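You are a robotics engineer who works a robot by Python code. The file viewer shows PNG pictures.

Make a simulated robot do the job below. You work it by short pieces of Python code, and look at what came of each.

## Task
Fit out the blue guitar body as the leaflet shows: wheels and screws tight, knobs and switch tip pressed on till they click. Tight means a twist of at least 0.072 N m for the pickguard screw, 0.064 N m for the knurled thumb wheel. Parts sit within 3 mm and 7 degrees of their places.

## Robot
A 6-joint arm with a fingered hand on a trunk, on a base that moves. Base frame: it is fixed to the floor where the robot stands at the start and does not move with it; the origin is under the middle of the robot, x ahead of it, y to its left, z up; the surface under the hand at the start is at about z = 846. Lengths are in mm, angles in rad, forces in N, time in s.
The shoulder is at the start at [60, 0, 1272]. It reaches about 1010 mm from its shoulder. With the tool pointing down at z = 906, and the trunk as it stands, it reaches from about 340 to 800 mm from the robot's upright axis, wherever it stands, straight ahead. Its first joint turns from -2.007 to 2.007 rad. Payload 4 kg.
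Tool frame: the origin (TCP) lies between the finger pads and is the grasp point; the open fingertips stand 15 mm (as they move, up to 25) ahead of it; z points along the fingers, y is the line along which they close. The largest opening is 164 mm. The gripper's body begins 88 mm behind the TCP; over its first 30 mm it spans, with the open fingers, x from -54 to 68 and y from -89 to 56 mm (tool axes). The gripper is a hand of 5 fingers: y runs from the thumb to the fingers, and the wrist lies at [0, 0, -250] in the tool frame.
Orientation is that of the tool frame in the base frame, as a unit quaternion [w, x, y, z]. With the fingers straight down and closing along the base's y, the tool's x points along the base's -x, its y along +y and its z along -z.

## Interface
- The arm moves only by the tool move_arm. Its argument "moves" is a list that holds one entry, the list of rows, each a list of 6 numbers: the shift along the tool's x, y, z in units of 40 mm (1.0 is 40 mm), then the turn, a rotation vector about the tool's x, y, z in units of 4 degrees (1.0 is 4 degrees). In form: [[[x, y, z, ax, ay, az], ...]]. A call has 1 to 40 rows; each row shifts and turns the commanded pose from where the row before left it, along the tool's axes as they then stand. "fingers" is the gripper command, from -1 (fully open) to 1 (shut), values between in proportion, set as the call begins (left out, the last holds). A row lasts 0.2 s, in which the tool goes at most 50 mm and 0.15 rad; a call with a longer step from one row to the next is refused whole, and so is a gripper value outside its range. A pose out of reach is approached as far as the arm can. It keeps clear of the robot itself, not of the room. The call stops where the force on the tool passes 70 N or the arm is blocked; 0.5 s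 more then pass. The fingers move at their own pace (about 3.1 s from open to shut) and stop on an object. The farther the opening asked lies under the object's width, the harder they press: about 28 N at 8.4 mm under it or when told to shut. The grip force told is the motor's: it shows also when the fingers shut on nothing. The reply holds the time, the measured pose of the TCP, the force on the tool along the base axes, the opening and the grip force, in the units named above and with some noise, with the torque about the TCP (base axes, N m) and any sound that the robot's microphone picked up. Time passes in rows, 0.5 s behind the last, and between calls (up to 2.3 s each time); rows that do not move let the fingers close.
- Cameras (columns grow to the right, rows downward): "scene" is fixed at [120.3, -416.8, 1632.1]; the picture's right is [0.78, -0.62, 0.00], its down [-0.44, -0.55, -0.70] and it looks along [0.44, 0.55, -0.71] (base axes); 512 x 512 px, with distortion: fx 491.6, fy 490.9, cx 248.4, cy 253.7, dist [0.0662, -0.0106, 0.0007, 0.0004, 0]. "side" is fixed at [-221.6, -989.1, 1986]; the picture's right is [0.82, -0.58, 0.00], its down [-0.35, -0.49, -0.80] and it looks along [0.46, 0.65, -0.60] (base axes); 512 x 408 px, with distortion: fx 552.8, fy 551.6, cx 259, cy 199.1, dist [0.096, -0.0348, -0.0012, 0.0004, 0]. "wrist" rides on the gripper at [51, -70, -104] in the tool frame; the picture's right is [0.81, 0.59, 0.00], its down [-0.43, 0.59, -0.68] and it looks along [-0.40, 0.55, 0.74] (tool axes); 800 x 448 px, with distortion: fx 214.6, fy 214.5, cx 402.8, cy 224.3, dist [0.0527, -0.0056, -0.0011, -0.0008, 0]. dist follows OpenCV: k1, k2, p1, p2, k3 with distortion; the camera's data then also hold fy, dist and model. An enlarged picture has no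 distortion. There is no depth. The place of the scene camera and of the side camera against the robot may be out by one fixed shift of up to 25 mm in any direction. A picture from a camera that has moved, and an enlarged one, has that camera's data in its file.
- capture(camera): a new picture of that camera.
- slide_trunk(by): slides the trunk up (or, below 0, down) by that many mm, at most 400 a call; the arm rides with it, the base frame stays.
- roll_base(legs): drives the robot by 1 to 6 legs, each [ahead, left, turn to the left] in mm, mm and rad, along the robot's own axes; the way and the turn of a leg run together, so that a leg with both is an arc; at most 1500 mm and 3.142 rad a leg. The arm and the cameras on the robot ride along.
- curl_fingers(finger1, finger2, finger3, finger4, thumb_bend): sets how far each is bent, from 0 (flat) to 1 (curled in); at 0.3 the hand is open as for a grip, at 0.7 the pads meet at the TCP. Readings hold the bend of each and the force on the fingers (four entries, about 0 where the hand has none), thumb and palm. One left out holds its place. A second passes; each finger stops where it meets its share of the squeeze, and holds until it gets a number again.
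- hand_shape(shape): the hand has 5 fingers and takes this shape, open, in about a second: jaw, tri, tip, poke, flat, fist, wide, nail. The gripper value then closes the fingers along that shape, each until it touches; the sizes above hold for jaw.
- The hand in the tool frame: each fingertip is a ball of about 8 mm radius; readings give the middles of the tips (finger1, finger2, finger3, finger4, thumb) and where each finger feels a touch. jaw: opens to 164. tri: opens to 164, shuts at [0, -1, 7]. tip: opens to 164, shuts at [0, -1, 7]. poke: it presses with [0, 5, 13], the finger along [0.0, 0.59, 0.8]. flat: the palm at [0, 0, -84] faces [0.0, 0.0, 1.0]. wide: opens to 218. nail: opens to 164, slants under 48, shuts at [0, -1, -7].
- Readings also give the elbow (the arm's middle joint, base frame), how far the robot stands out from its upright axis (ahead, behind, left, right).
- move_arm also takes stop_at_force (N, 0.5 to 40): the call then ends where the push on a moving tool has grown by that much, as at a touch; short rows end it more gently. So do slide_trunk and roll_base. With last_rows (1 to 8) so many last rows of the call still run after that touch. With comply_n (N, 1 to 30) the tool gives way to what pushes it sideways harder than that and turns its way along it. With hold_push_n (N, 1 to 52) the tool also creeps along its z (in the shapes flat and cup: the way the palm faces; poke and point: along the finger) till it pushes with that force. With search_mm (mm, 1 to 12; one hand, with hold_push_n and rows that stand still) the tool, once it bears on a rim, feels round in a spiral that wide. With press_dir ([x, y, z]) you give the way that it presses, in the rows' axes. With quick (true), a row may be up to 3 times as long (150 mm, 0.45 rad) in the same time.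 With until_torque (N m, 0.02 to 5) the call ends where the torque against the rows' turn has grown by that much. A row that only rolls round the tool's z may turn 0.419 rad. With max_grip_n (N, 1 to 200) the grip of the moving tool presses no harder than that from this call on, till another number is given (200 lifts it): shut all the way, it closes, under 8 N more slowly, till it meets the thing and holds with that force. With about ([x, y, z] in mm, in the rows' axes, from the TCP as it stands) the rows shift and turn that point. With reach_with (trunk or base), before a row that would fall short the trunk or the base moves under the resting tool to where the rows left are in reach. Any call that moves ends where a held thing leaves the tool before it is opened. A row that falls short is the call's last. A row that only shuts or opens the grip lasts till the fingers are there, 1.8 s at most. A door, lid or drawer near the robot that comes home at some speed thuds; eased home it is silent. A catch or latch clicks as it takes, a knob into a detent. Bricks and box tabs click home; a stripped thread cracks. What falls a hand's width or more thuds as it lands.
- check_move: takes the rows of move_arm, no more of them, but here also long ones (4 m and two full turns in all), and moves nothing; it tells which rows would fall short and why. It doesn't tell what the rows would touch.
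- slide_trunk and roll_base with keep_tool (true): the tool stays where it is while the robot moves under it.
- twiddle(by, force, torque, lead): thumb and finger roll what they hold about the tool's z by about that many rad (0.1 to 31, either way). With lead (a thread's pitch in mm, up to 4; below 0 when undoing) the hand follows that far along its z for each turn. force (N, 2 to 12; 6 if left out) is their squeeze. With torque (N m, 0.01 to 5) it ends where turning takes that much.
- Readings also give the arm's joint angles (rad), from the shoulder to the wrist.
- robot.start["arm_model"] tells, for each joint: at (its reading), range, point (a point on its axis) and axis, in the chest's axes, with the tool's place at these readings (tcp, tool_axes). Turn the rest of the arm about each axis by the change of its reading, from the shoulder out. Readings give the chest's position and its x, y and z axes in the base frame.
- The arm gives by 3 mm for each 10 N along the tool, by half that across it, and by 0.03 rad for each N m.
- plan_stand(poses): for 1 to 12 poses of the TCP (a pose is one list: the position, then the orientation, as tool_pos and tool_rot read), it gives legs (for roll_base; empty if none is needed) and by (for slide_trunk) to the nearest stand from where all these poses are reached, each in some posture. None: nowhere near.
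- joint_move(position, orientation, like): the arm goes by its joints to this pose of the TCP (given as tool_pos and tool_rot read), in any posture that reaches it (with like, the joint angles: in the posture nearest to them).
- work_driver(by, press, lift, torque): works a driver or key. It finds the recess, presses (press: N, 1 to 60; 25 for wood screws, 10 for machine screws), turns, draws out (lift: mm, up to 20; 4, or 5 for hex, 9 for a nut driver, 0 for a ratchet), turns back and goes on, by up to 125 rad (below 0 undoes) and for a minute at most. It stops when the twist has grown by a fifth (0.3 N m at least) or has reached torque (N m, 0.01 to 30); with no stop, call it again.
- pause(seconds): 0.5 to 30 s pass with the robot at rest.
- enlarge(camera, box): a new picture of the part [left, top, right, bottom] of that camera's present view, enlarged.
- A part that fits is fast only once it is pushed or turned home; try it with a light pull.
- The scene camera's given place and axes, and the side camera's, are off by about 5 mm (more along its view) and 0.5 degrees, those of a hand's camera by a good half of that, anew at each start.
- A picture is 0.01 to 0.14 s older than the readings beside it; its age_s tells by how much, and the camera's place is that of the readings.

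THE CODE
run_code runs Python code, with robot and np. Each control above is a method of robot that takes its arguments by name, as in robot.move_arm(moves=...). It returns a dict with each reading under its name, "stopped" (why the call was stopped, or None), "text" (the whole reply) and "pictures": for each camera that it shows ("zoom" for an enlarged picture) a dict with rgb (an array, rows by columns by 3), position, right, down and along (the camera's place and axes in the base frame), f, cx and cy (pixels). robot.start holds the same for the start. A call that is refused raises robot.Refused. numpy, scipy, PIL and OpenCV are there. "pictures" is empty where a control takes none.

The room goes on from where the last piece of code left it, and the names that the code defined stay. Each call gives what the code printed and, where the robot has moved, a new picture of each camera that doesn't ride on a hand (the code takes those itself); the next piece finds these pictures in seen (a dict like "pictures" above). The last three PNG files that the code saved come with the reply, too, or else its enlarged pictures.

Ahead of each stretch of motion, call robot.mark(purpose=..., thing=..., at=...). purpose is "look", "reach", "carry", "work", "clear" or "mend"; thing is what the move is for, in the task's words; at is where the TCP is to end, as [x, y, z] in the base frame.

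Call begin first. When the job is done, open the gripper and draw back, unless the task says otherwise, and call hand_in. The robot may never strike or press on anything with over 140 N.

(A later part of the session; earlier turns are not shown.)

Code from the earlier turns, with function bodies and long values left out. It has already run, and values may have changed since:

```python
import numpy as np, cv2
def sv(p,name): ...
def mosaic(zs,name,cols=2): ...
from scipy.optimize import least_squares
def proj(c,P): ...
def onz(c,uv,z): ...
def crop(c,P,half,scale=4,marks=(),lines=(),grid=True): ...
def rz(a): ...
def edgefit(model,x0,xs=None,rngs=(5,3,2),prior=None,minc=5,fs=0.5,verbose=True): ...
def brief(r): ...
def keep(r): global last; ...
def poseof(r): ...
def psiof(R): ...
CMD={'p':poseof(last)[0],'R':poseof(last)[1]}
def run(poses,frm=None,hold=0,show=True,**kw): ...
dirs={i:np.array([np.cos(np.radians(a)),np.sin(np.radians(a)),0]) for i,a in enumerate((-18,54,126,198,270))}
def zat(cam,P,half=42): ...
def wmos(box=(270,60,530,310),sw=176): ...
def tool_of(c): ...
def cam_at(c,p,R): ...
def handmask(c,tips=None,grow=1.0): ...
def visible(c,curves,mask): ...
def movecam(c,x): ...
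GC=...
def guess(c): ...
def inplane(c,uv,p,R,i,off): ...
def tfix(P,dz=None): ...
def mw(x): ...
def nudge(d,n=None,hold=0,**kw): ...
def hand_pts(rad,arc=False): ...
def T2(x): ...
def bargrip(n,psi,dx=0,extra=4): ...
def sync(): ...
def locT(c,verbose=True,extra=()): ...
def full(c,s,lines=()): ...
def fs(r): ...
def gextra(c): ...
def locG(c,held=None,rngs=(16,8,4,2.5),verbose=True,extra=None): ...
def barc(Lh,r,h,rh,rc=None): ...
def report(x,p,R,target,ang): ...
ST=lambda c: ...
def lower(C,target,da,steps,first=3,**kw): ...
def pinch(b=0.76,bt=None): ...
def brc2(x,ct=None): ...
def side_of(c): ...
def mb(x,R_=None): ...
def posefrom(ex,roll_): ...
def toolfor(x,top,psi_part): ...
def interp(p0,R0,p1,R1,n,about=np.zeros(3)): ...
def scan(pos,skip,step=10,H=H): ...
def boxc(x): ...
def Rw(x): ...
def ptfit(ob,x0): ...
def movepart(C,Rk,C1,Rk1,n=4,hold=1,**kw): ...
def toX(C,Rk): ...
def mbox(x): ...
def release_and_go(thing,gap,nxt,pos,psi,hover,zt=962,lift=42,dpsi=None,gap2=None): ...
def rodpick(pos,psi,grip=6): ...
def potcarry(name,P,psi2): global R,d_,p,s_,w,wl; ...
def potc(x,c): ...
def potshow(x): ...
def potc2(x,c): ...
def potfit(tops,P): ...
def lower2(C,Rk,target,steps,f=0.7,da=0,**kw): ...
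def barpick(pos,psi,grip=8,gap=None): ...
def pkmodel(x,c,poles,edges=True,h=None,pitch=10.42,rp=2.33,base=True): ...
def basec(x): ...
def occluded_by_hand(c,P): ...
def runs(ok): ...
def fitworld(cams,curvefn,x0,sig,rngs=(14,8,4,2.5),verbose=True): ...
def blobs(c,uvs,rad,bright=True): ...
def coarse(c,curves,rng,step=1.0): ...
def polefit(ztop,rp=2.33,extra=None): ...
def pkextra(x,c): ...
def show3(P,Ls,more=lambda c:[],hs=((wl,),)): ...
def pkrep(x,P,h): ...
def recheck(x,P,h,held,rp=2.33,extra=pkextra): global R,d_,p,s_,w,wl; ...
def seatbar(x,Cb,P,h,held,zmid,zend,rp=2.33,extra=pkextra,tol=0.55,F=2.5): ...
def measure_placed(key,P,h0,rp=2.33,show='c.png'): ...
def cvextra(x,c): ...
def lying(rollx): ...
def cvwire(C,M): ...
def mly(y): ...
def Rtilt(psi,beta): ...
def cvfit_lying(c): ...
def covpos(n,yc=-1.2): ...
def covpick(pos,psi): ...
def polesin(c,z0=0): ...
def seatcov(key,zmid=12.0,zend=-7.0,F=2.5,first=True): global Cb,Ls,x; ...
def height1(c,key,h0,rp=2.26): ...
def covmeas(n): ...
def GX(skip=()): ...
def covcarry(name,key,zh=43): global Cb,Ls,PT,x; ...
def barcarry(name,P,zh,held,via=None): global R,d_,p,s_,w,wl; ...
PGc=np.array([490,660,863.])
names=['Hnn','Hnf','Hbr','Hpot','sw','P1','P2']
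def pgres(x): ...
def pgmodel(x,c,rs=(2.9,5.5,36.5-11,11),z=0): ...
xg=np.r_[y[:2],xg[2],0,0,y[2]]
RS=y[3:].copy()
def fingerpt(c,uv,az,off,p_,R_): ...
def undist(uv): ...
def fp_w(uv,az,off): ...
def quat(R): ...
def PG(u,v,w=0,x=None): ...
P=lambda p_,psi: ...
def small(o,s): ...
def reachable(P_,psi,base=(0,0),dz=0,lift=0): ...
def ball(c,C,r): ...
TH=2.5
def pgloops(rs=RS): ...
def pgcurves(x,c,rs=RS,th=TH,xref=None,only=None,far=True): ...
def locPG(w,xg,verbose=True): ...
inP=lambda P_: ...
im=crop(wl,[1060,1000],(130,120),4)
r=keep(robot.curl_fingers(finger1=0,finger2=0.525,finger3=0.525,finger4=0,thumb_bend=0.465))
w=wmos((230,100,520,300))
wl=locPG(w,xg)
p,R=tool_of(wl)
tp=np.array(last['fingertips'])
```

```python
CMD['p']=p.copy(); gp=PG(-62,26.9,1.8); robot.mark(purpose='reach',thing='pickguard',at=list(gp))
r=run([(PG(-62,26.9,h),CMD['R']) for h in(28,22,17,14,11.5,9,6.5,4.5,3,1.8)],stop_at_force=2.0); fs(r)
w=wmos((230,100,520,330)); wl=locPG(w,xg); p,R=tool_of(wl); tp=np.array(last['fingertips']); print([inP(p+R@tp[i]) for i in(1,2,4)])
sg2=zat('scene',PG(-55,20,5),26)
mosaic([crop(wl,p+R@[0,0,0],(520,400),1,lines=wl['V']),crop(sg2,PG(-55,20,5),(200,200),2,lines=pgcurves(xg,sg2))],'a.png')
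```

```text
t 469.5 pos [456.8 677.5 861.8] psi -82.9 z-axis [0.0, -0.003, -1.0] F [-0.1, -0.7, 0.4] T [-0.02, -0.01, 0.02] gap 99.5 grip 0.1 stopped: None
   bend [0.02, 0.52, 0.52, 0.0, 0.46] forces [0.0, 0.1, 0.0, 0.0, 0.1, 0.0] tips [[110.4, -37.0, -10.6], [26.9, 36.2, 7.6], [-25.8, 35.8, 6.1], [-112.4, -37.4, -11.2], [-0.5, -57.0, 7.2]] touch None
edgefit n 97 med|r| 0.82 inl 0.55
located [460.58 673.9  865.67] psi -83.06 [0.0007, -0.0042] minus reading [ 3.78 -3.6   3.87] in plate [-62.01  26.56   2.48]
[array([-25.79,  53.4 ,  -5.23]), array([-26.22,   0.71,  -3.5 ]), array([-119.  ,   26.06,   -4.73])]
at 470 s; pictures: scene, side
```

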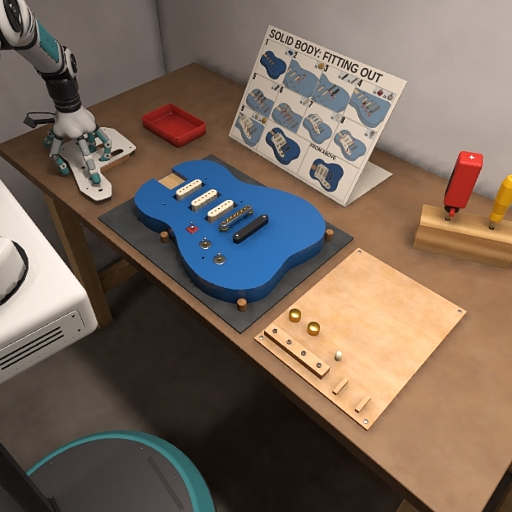

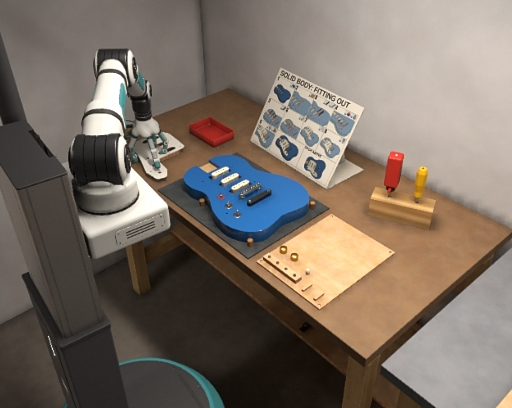

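View /workdir/runs/start0/a.png

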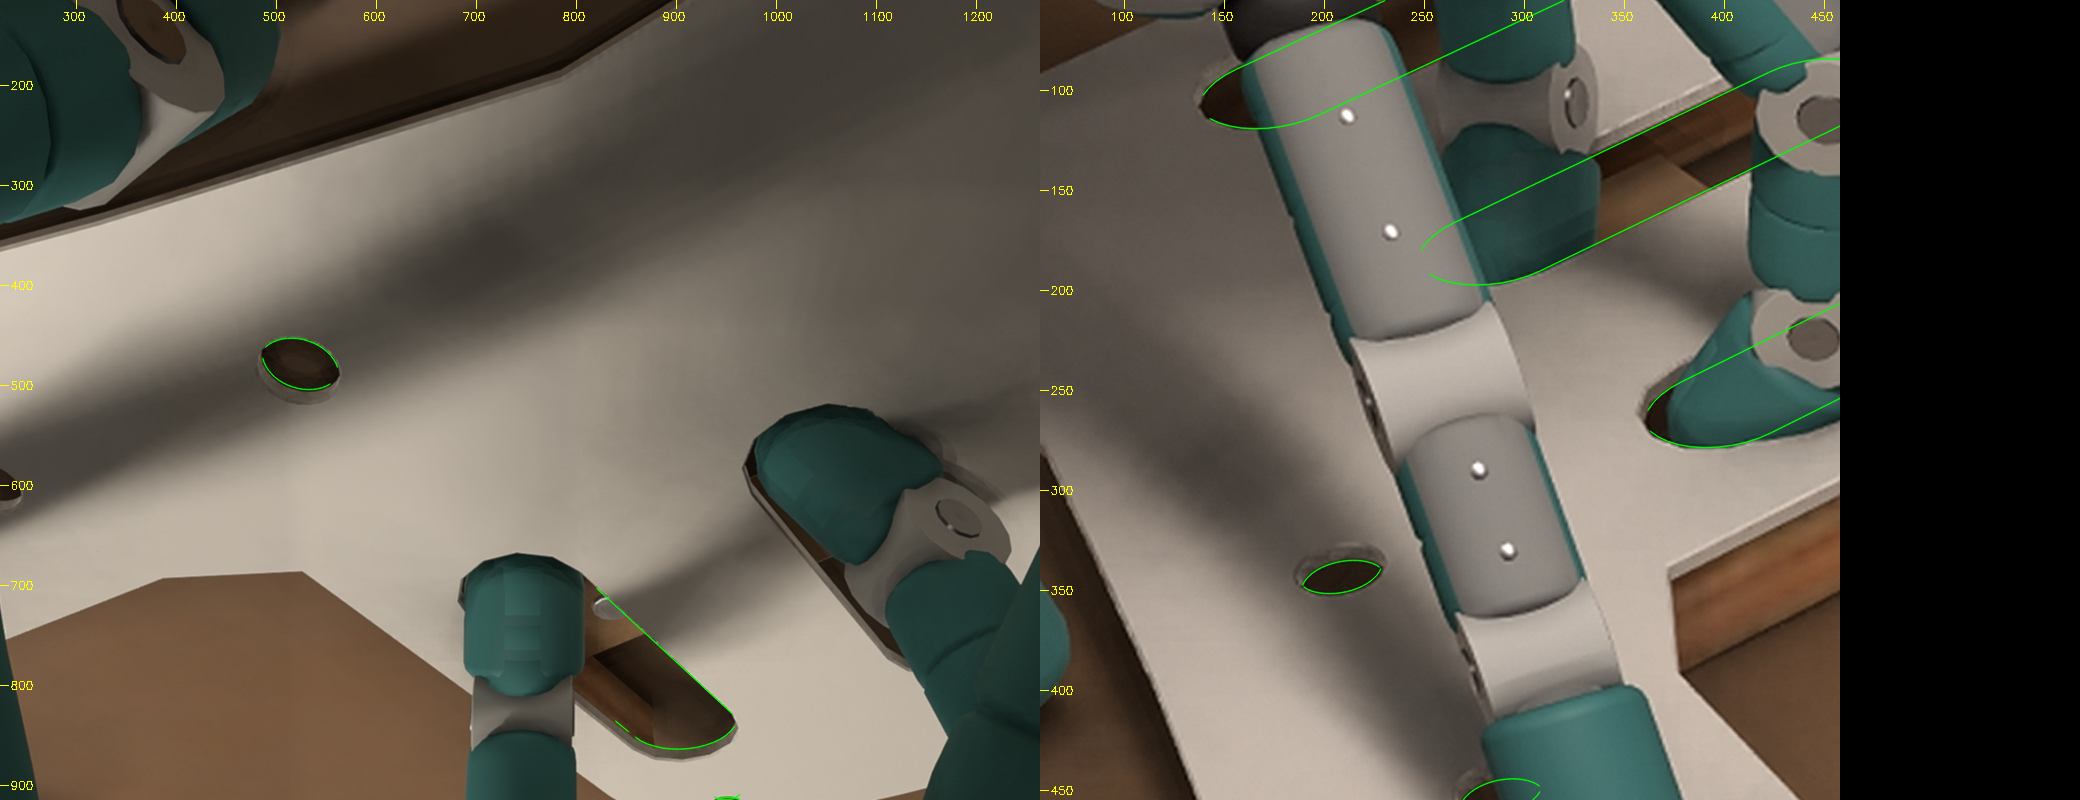

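```python
r=keep(robot.curl_fingers(finger2=0.60,finger3=0.60,thumb_bend=0.57)); brief(r); fs(r)
w=wmos((230,60,520,330)); c=guess(w); c=cam_at(w,p,R)
xg2,Ls=fitworld([c],lambda x,cc:pgcurves(x,cc,xref=xg),xg,np.array([3,3,1.,.01,.01,.02]),rngs=(14,8,4,2.5)); print(inP(xg2[:3]),np.degrees(xg2[3:]-xg[3:]))
sv(crop(c,p+R@[0,-10,0],(600,480),1,lines=[l for _,l in Ls]),'b.png')
```

```text
t 470.8 pos [457.3 677.8 861.3] psi -82.9 z-axis [0.003, -0.005, -1.0] F [-0.2, 1.3, 0.1] T [-0.03, -0.03, -0.01] gap 97.7 grip 5.8 stopped: None
   bend [0.02, 0.56, 0.54, 0.08, 0.58] forces [0.0, 2.6, 5.1, 0.9, 3.0, 0.0] tips [[110.4, -37.0, -10.6], [18.9, 28.9, 7.6], [-22.7, 31.5, 8.7], [-111.0, -34.7, -9.6], [-0.6, -29.4, 4.4]] touch [None, [38.8, 43.0, -13.4], [-27.3, 33.8, -3.8], [-110.3, -36.8, -2.4], [-1.6, -34.3, -13.0]]
edgefit n 20 med|r| 1.40 inl 0.35
[-0.35 -4.18 -0.91] [ 0.46 -0.04 -2.14]
at 471 s; pictures: scene, side, b.png
```

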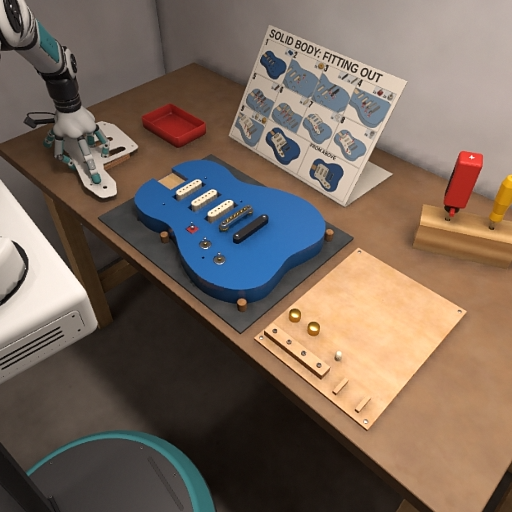

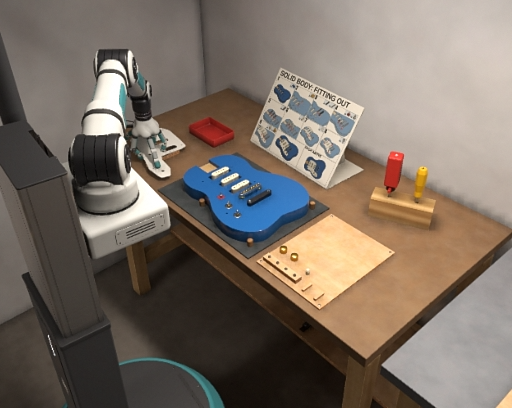

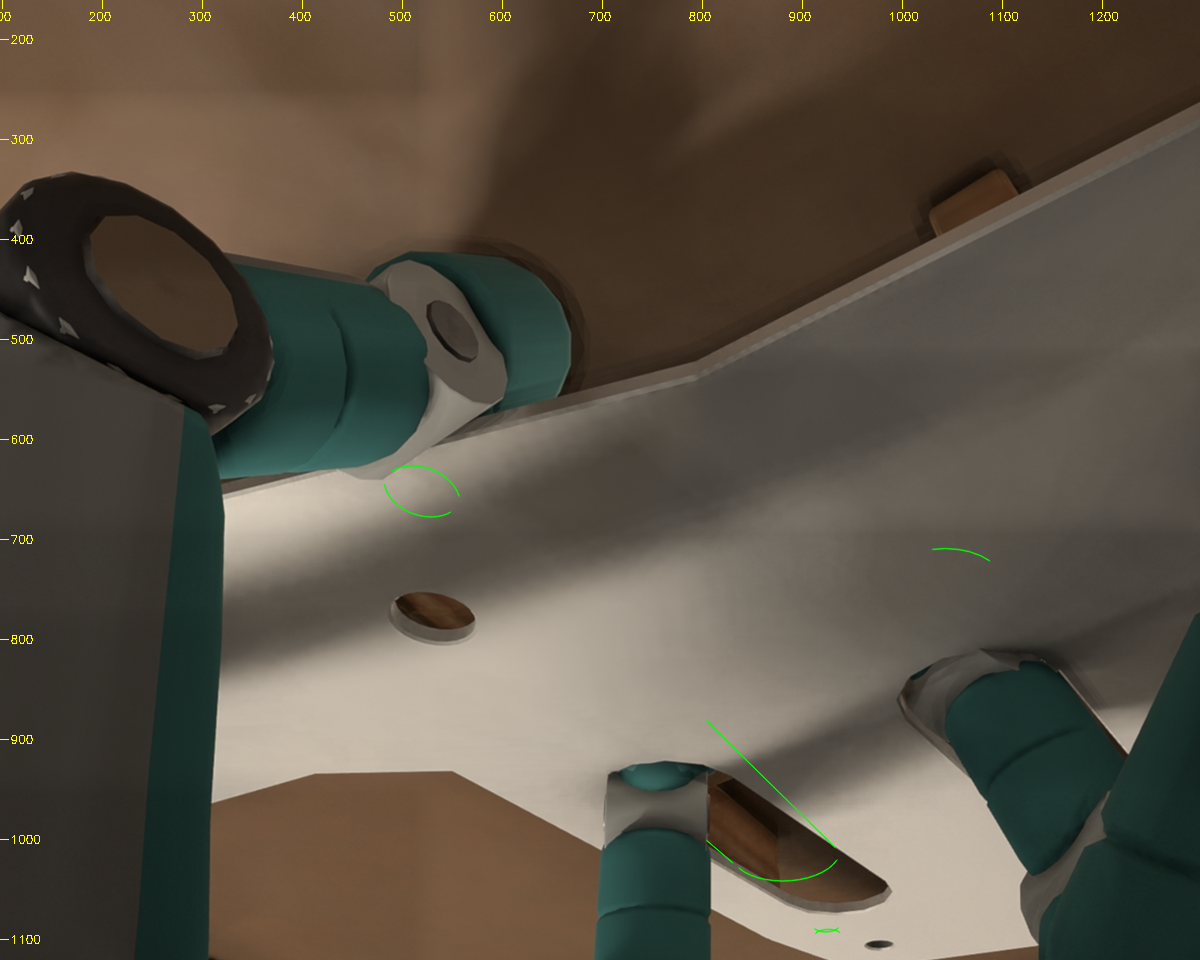

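```python
sg2=zat('scene',PGc,44); dg2=zat('side',PGc,36); w=wmos((170,20,640,380)); c=cam_at(w,p,R)
mosaic([crop(sg2,[256,256],(256,256),1.8),crop(dg2,[256,205],(256,205),1.8)],'a.png')
sv(small(dict(c,rgb=crop(c,np.array(c['rgb'].shape[1::-1])/2,np.array(c['rgb'].shape[1::-1])/2,1)),0.7),'c.png')
```

```text
at 471 s; pictures: a.png, c.png
```

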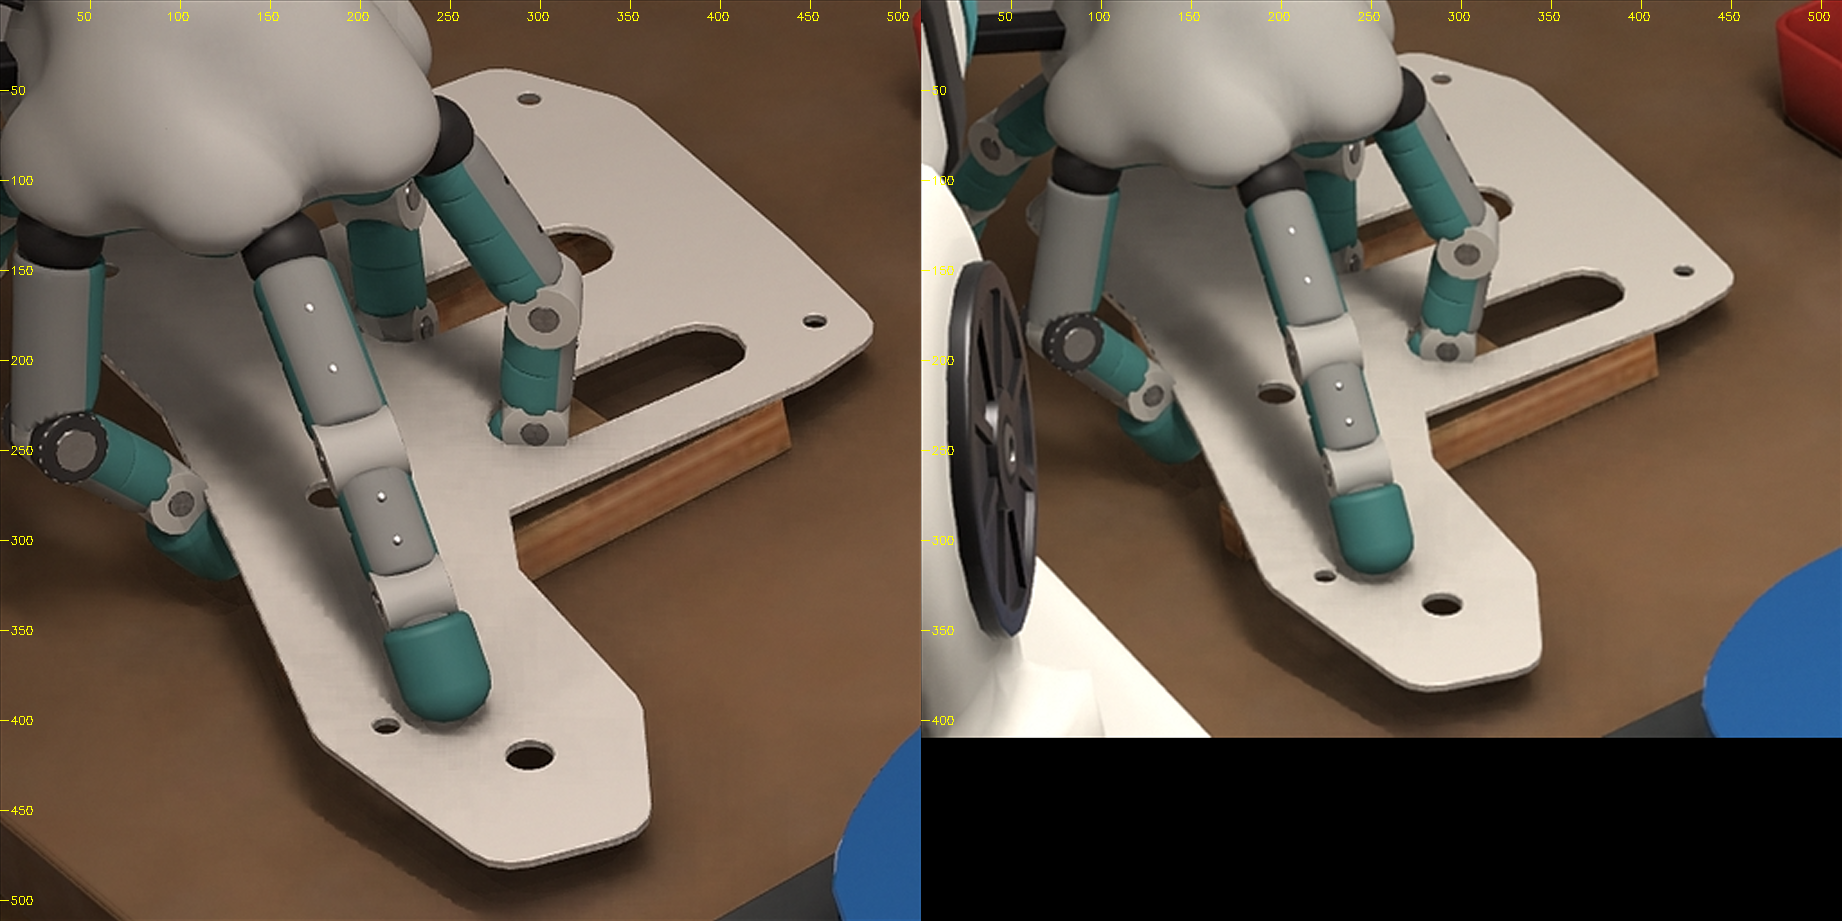

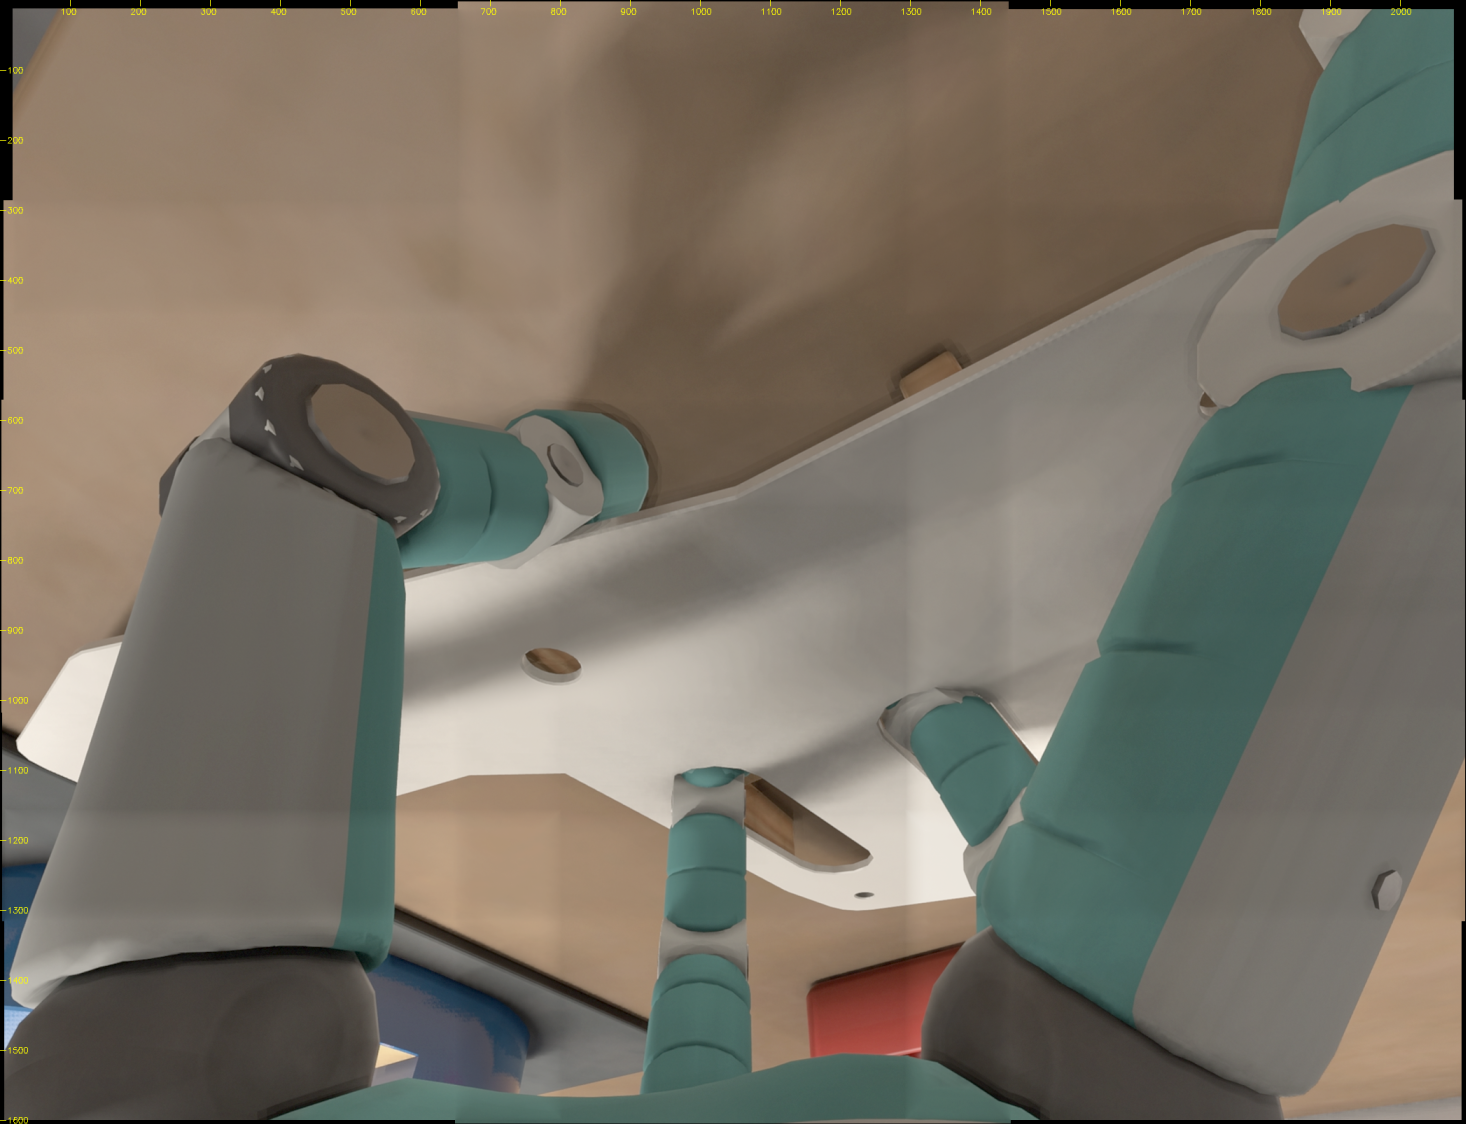

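```python
obs=[(sg2,'Hnf',np.array([529,98])/1.8),(sg2,'Hbr',np.array([814,321])/1.8),(sg2,'Hpot',np.array([386,725])/1.8),(sg2,'P2',np.array([529,755])/1.8),
 (dg2,'Hnf',np.array([1441-921,78])/1.8),(dg2,'Hbr',np.array([1684-921,270])/1.8),(dg2,'Hpot',np.array([1325-921,576])/1.8),(dg2,'P2',np.array([1442-921,604])/1.8),(dg2,'sw',np.array([1276-921,392])/1.8),
 (c,'sw',np.array([552,666])/0.7),(c,'Hbr',np.array([864,895])/0.7)]
def res(x): return np.concatenate([(proj(cc,PG(*GC[n],0,x))-u)*(0.5 if cc is c else 1) for cc,n,u in obs])
s=least_squares(res,xg,x_scale=[1,1,1,.01,.01,.01]); xh=s.x; print(inP(xh[:3]),np.degrees(xh[3:5]@rz(xg[5])[:2,:2]),np.degrees(xh[5]-xg[5]),np.round(s.fun,1))
for q in((-36,0),(-36,54),(-103,27),(-104,-104),(70,0),(60,130),(-85,120)): print(q,inP(PG(*q,0,xh)),'tool',R.T@(PG(*q,0,xh)-p))
```

```text
[ 8.41 -0.34  5.9 ] [6.45 5.4 ] 1.9058159530303285 [-0.1  0.   0.4 -0.1 -0.2  0.3 -0.2  0.   0.1  0.3 -0.3  0.5 -0.2 -0.1 -0.1  0.1  0.   0.4 -0.1  0.4  0.9  0.4]
(-36, 0) [-27.41  -1.72   9.15] tool [-28.28  34.61  -6.54]
(-36, 54) [-28.91  51.9   15.37] tool [ 25.31  33.08 -13.  ]
(-103, 27) [-94.84  22.52  18.3 ] tool [ -4.12 -32.83 -15.81]
(-104, -104) [ -92.19 -107.59    3.3 ] tool [-134.17  -30.1    -0.25]
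(70, 0) [78.08  2.35 -0.41] tool [-24.1  140.1    3.02]
(60, 130) [ 64.51 131.05  15.48] tool [104.52 126.45 -13.42]
(-85, 120) [-79.51 115.56  27.4 ] tool [ 88.88 -17.56 -25.3 ]
at 471 s; pictures: none, as the robot has not moved
```

```python
robot.mark(purpose='mend',thing='pickguard',at=list(p))
r=keep(robot.curl_fingers(finger1=0,finger2=0.528,finger3=0.528,finger4=0,thumb_bend=0.485)); brief(r); fs(r); print(r.get('sound'))
def seePG(x0,half=44,P_=None,cams='wsd',sig=(3,3,2,.02,.02,.03),rngs=(14,8,4,2.5),box=(200,40,600,350),loc=None):
    global w,wl,sg2,dg2,p,R
    P_=PG(-35,5,0,x0) if P_ is None else P_
    sg2=zat('scene',P_,half); dg2=zat('side',P_,half*0.82); w=wmos(box)
    if loc: wl=loc(w); p,R=tool_of(wl)
    else: wl=cam_at(w,p,R)
    cs=[c for c,k in zip((wl,sg2,dg2),'wsd') if k in cams]
    x,Ls=fitworld(cs,lambda x,cc:pgcurves(x,cc,xref=x0),x0,np.array(sig),rngs=rngs); return x,Ls
def showPG(x,Ls,name='a.png'):
    mosaic([crop(wl,p+R@[0,-5,0],(620,470),0.8,lines=[l for c,l in Ls if c is wl]+wl.get('V',[])),crop(sg2,[256,256],(256,256),1.6,lines=[l for c,l in Ls if c is sg2])],name)
x1,Ls=seePG(np.r_[PG(7,0,0),0,0,xg[5]+0.01],sig=(4,3,.3,.003,.003,.03),rngs=(20,12,6,3)); print(inP(x1[:3]),np.degrees(x1[3:]-xg[3:])); showPG(x1,Ls)
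```

```text
t 471.9 pos [457.3 677.8 861.3] psi -82.9 z-axis [0.0, -0.003, -1.0] F [-0.3, 0.3, -0.6] T [0.02, -0.02, 0.03] gap 99.0 grip 0.4 stopped: None
   bend [0.02, 0.52, 0.52, 0.0, 0.48] forces [0.0, 0.0, 0.2, 0.0, 0.0, 0.0] tips [[110.4, -37.0, -10.6], [25.9, 36.9, 7.0], [-26.4, 37.3, 6.7], [-111.6, -36.0, -10.3], [0.3, -54.0, 6.0]] touch None
None
edgefit n 485 med|r| 0.67 inl 0.61
[5.67 0.02 0.4 ] [ 0.07 -0.71  3.15]
at 472 s; pictures: scene, side, a.png
```

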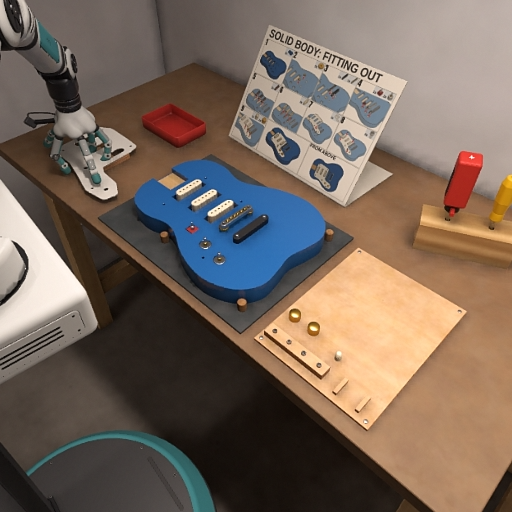

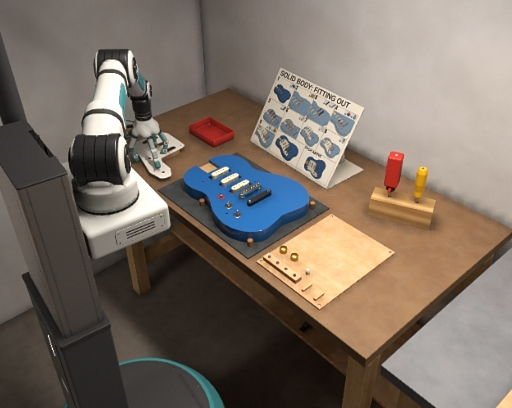

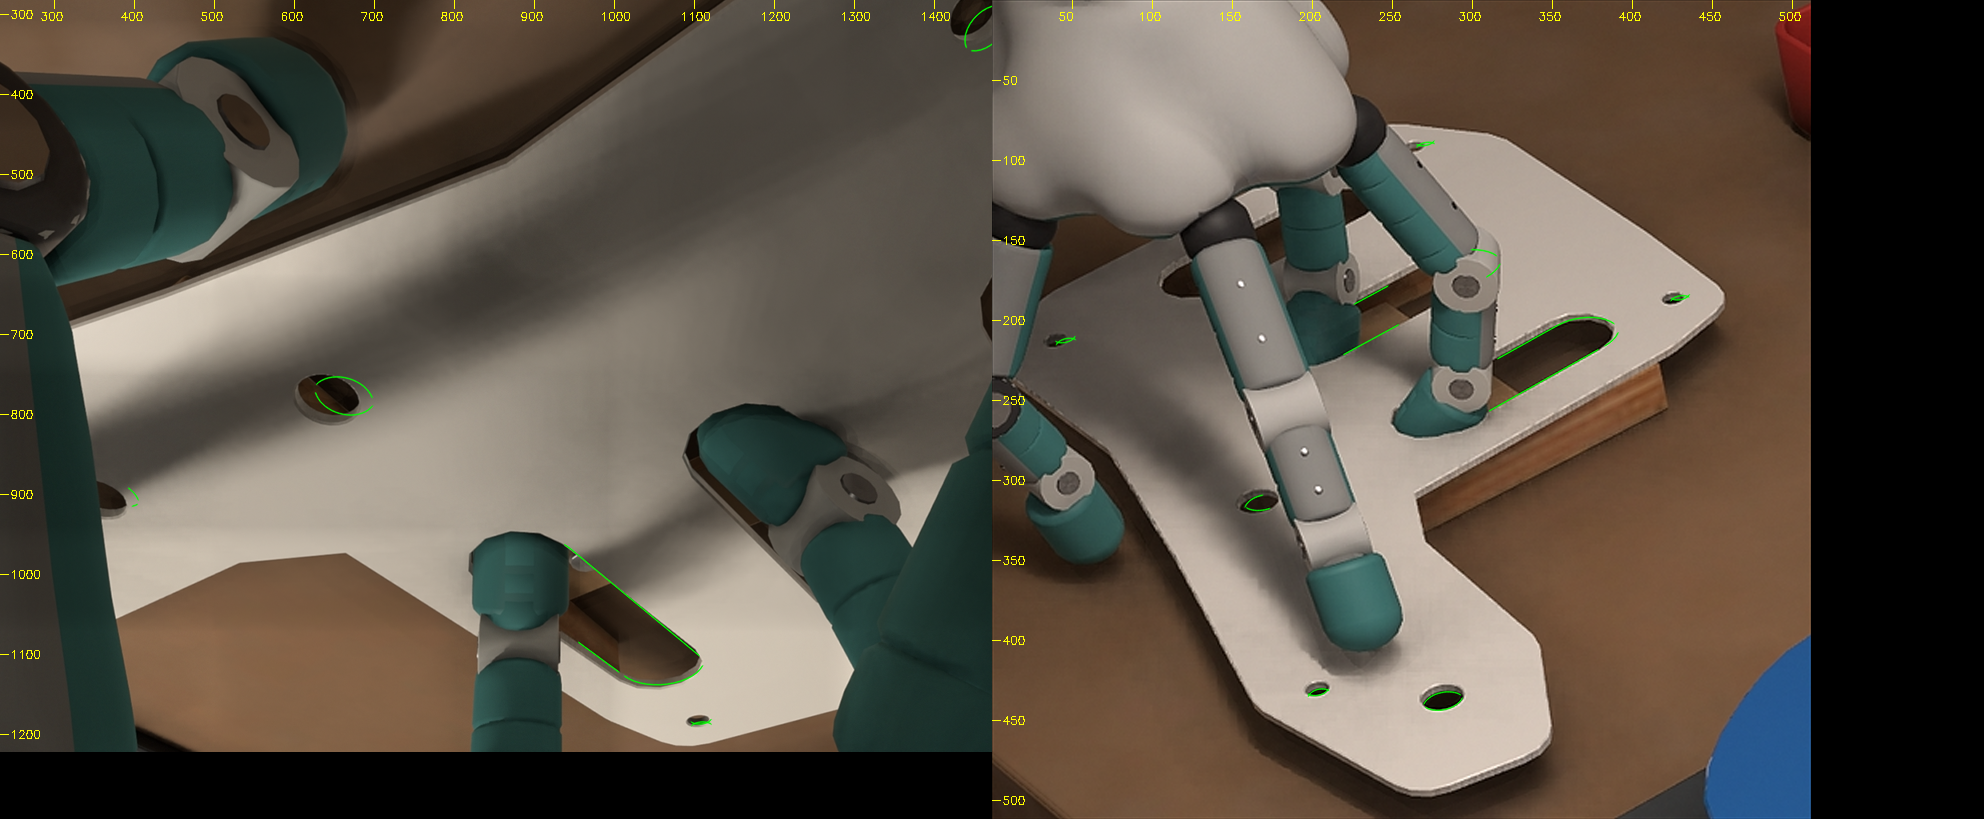

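```python
def ptPG(obs,x0,flat=False):
    def res(x): return np.r_[np.concatenate([(proj(cc,PG(*GC[n],0,x))-np.array(u))*(0.5 if cc is wl else 1) for cc,n,u in obs]),(x[3:5]/0.002 if flat else [])]
    s=least_squares(res,x0,x_scale=[1,1,1,.01,.01,.01]); print('pt res',np.abs(s.fun).max()); return s.x
x1=ptPG([(sg2,'Hnn',(40,213)),(sg2,'Hnf',(262,90)),(sg2,'Hbr',(425,186)),(sg2,'Hpot',(203,430)),(sg2,'P2',(281,436)),(sg2,'sw',(165,313)),(wl,'sw',(640,781)),(wl,'Hbr',(1103,1184))],x1,True)
x1,Ls=fitworld([sg2,dg2],lambda x,cc,x0=x1:pgcurves(x,cc,xref=x0),x1,np.array([1,1,.3,.003,.003,.01]),rngs=(4,3,2)); print(inP(x1[:3]),np.degrees(x1[3:]-xg[3:]))
xg0=xg.copy(); xg=np.r_[x1[:2],xg0[2],0,0,x1[5]]; wl=locPG(w,xg); p,R=tool_of(wl); showPG(xg,Ls)
OUT=np.array([(-90,116),(-86,121),(-60,134),(59,134),(64,131),(79,104),(79.5,96),(69,-15),(64,-21),(37.5,-25.5),(-52.5,-25.5),(-64,-46),(-72,-101),(-96,-137.5),(-104,-140),(-130,-132),(-134.5,-125),(-137.5,-70),(-94.5,55)],float)
m=np.zeros((1200,1200),np.uint8); cv2.fillPoly(m,[((OUT+150)*4).astype(np.int32)],1)
for n,P_,N in pgloops(): cv2.fillPoly(m,[((P_[:,:2]+150)*4).astype(np.int32)],0)
yy,xx=np.nonzero(m); print('area',m.sum()/16,'COM',xx.mean()/4-150,yy.mean()/4-150)
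tp=np.array(last['fingertips']); print([inP(p+R@tp[i]) for i in(1,2,4)])
```

```text
pt res 1.2468798856882586
edgefit n 411 med|r| 0.34 inl 0.87
[ 3.59 -0.08  0.34] [ 0.   -0.03  3.93]
edgefit n 136 med|r| 1.20 inl 0.40
located [460.7  673.87 865.26] psi -82.90 [0.0011, -0.0042] minus reading [ 3.4  -3.93  3.96] in plate [-63.5   31.01   2.07]
area 29398.6875 COM -35.15764787543661 22.057857599935375
[array([-24.96,  54.38,  -5.02]), array([-28.03,   2.17,  -4.5 ]), array([-117.36,   34.86,   -3.97])]
at 472 s; pictures: a.png
```

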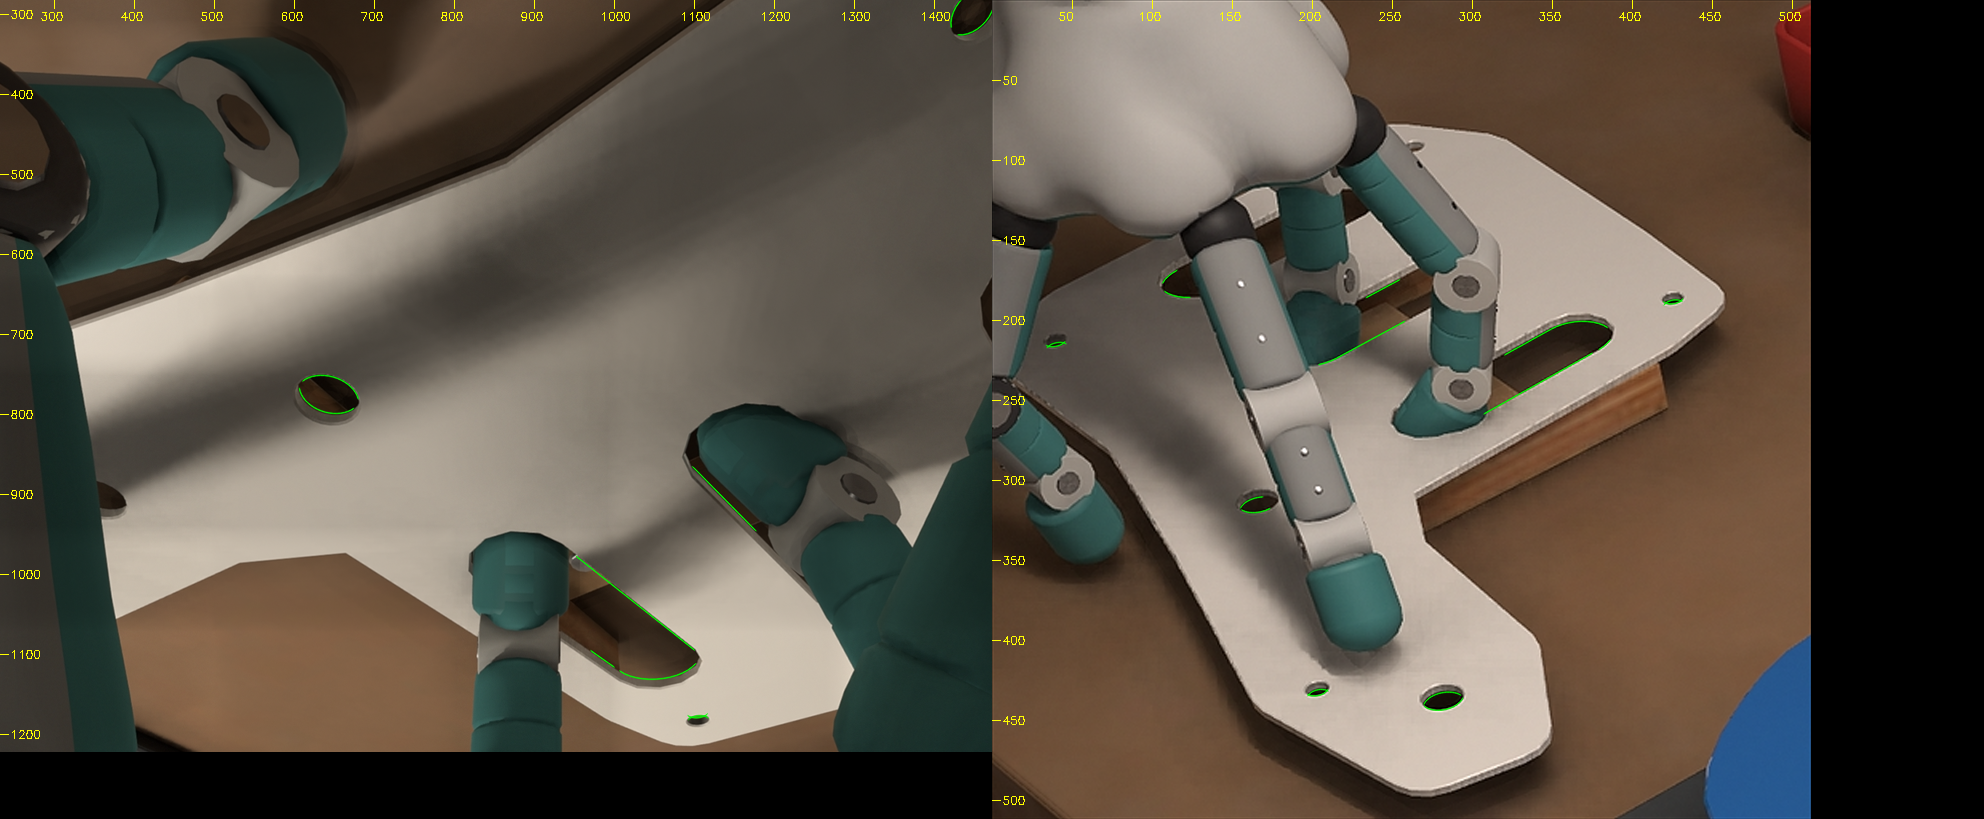

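```python
CMD['p']=p.copy(); psg=np.degrees(xg[5])-90; gp=PG(-63,27,5.6); robot.mark(purpose='mend',thing='pickguard',at=list(gp))
R1=rz(np.radians(psg-psiof(R)))@CMD['R']
r=run(interp(CMD['p'],CMD['R'],gp,R1,3),hold=1); fs(r)
w=wmos((200,40,600,350)); wl=locPG(w,xg); p,R=tool_of(wl); tp=np.array(last['fingertips']); print([inP(p+R@tp[i]) for i in(1,2,4)])
sg2=zat('scene',PG(-35,5,0),44); showPG(xg,[(sg2,l) for l in pgcurves(xg,sg2)])
```

```text
t 472.8 pos [459.6 673.2 863.4] psi -79.1 z-axis [0.004, 0.002, -1.0] F [0.9, -0.5, -0.9] T [0.01, 0.0, -0.01] gap 99.0 grip 0.1 stopped: None
   bend [0.02, 0.52, 0.52, 0.0, 0.48] forces [0.0, 0.0, 0.0, 0.0, 0.0, 0.0] tips [[110.4, -37.0, -10.6], [25.9, 36.9, 7.0], [-26.4, 37.3, 6.7], [-112.3, -35.5, -11.1], [0.9, -52.7, 6.6]] touch None
edgefit n 114 med|r| 0.74 inl 0.61
located [461.75 669.98 868.03] psi -79.19 [0.0037, 0.0008] minus reading [ 2.15 -3.22  4.63] in plate [-63.2   26.99   4.84]
[array([-26.24,  52.84,  -2.02]), array([-25.92,   0.54,  -1.72]), array([-115.88,   27.98,   -1.96])]
at 473 s; pictures: scene, side, a.png
```

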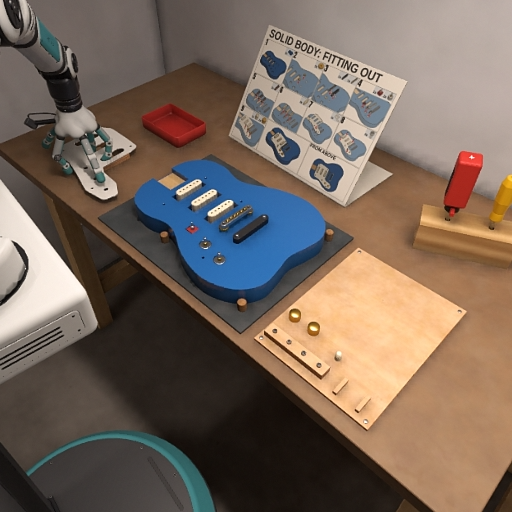

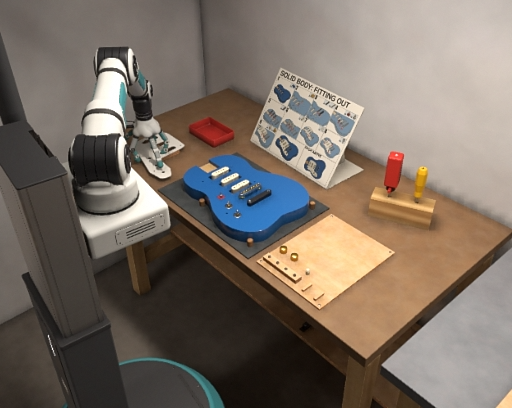

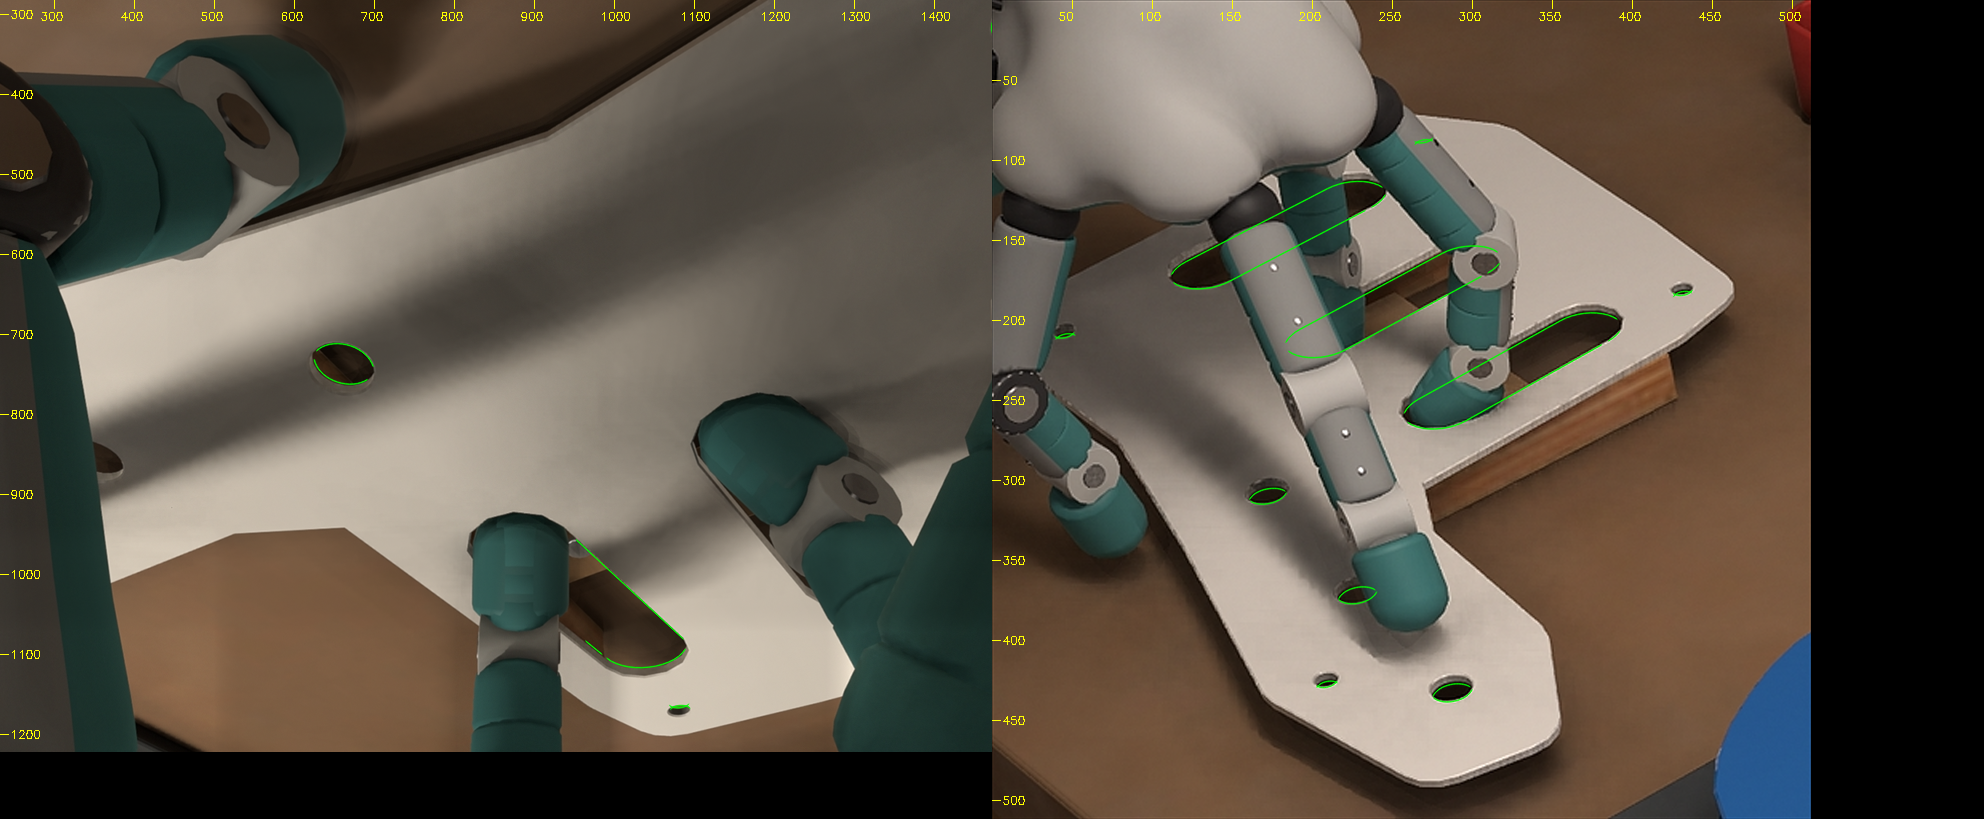

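```python
r=keep(robot.curl_fingers(finger2=0.555,finger3=0.555,thumb_bend=0.522)); brief(r); fs(r)
x1,Ls=seePG(xg,sig=(2,2,2,.02,.02,.02),rngs=(10,6,3,2.5)); print(inP(x1[:3]),np.degrees(x1[3:]-xg[3:])); showPG(x1,Ls)
```

```text
t 473.9 pos [459.5 673.3 863.5] psi -79.3 z-axis [0.003, 0.0, -1.0] F [-0.2, 0.4, 1.0] T [-0.03, 0.0, -0.02] gap 98.2 grip 11.5 stopped: None
   bend [0.02, 0.54, 0.54, 0.0, 0.52] forces [0.0, 6.1, 7.0, 0.1, 9.8, 0.1] tips [[110.4, -37.0, -10.6], [23.6, 31.5, 7.6], [-23.7, 32.3, 7.8], [-111.3, -36.9, -11.0], [0.6, -45.4, 7.5]] touch [None, [20.0, 27.4, 7.4], [-20.8, 28.2, 8.2], None, [-2.2, -41.3, 7.0]]
edgefit n 596 med|r| 0.45 inl 0.81
[-0.39 -0.42  0.22] [0.05 0.13 0.87]
at 474 s; pictures: scene, side, a.png
```

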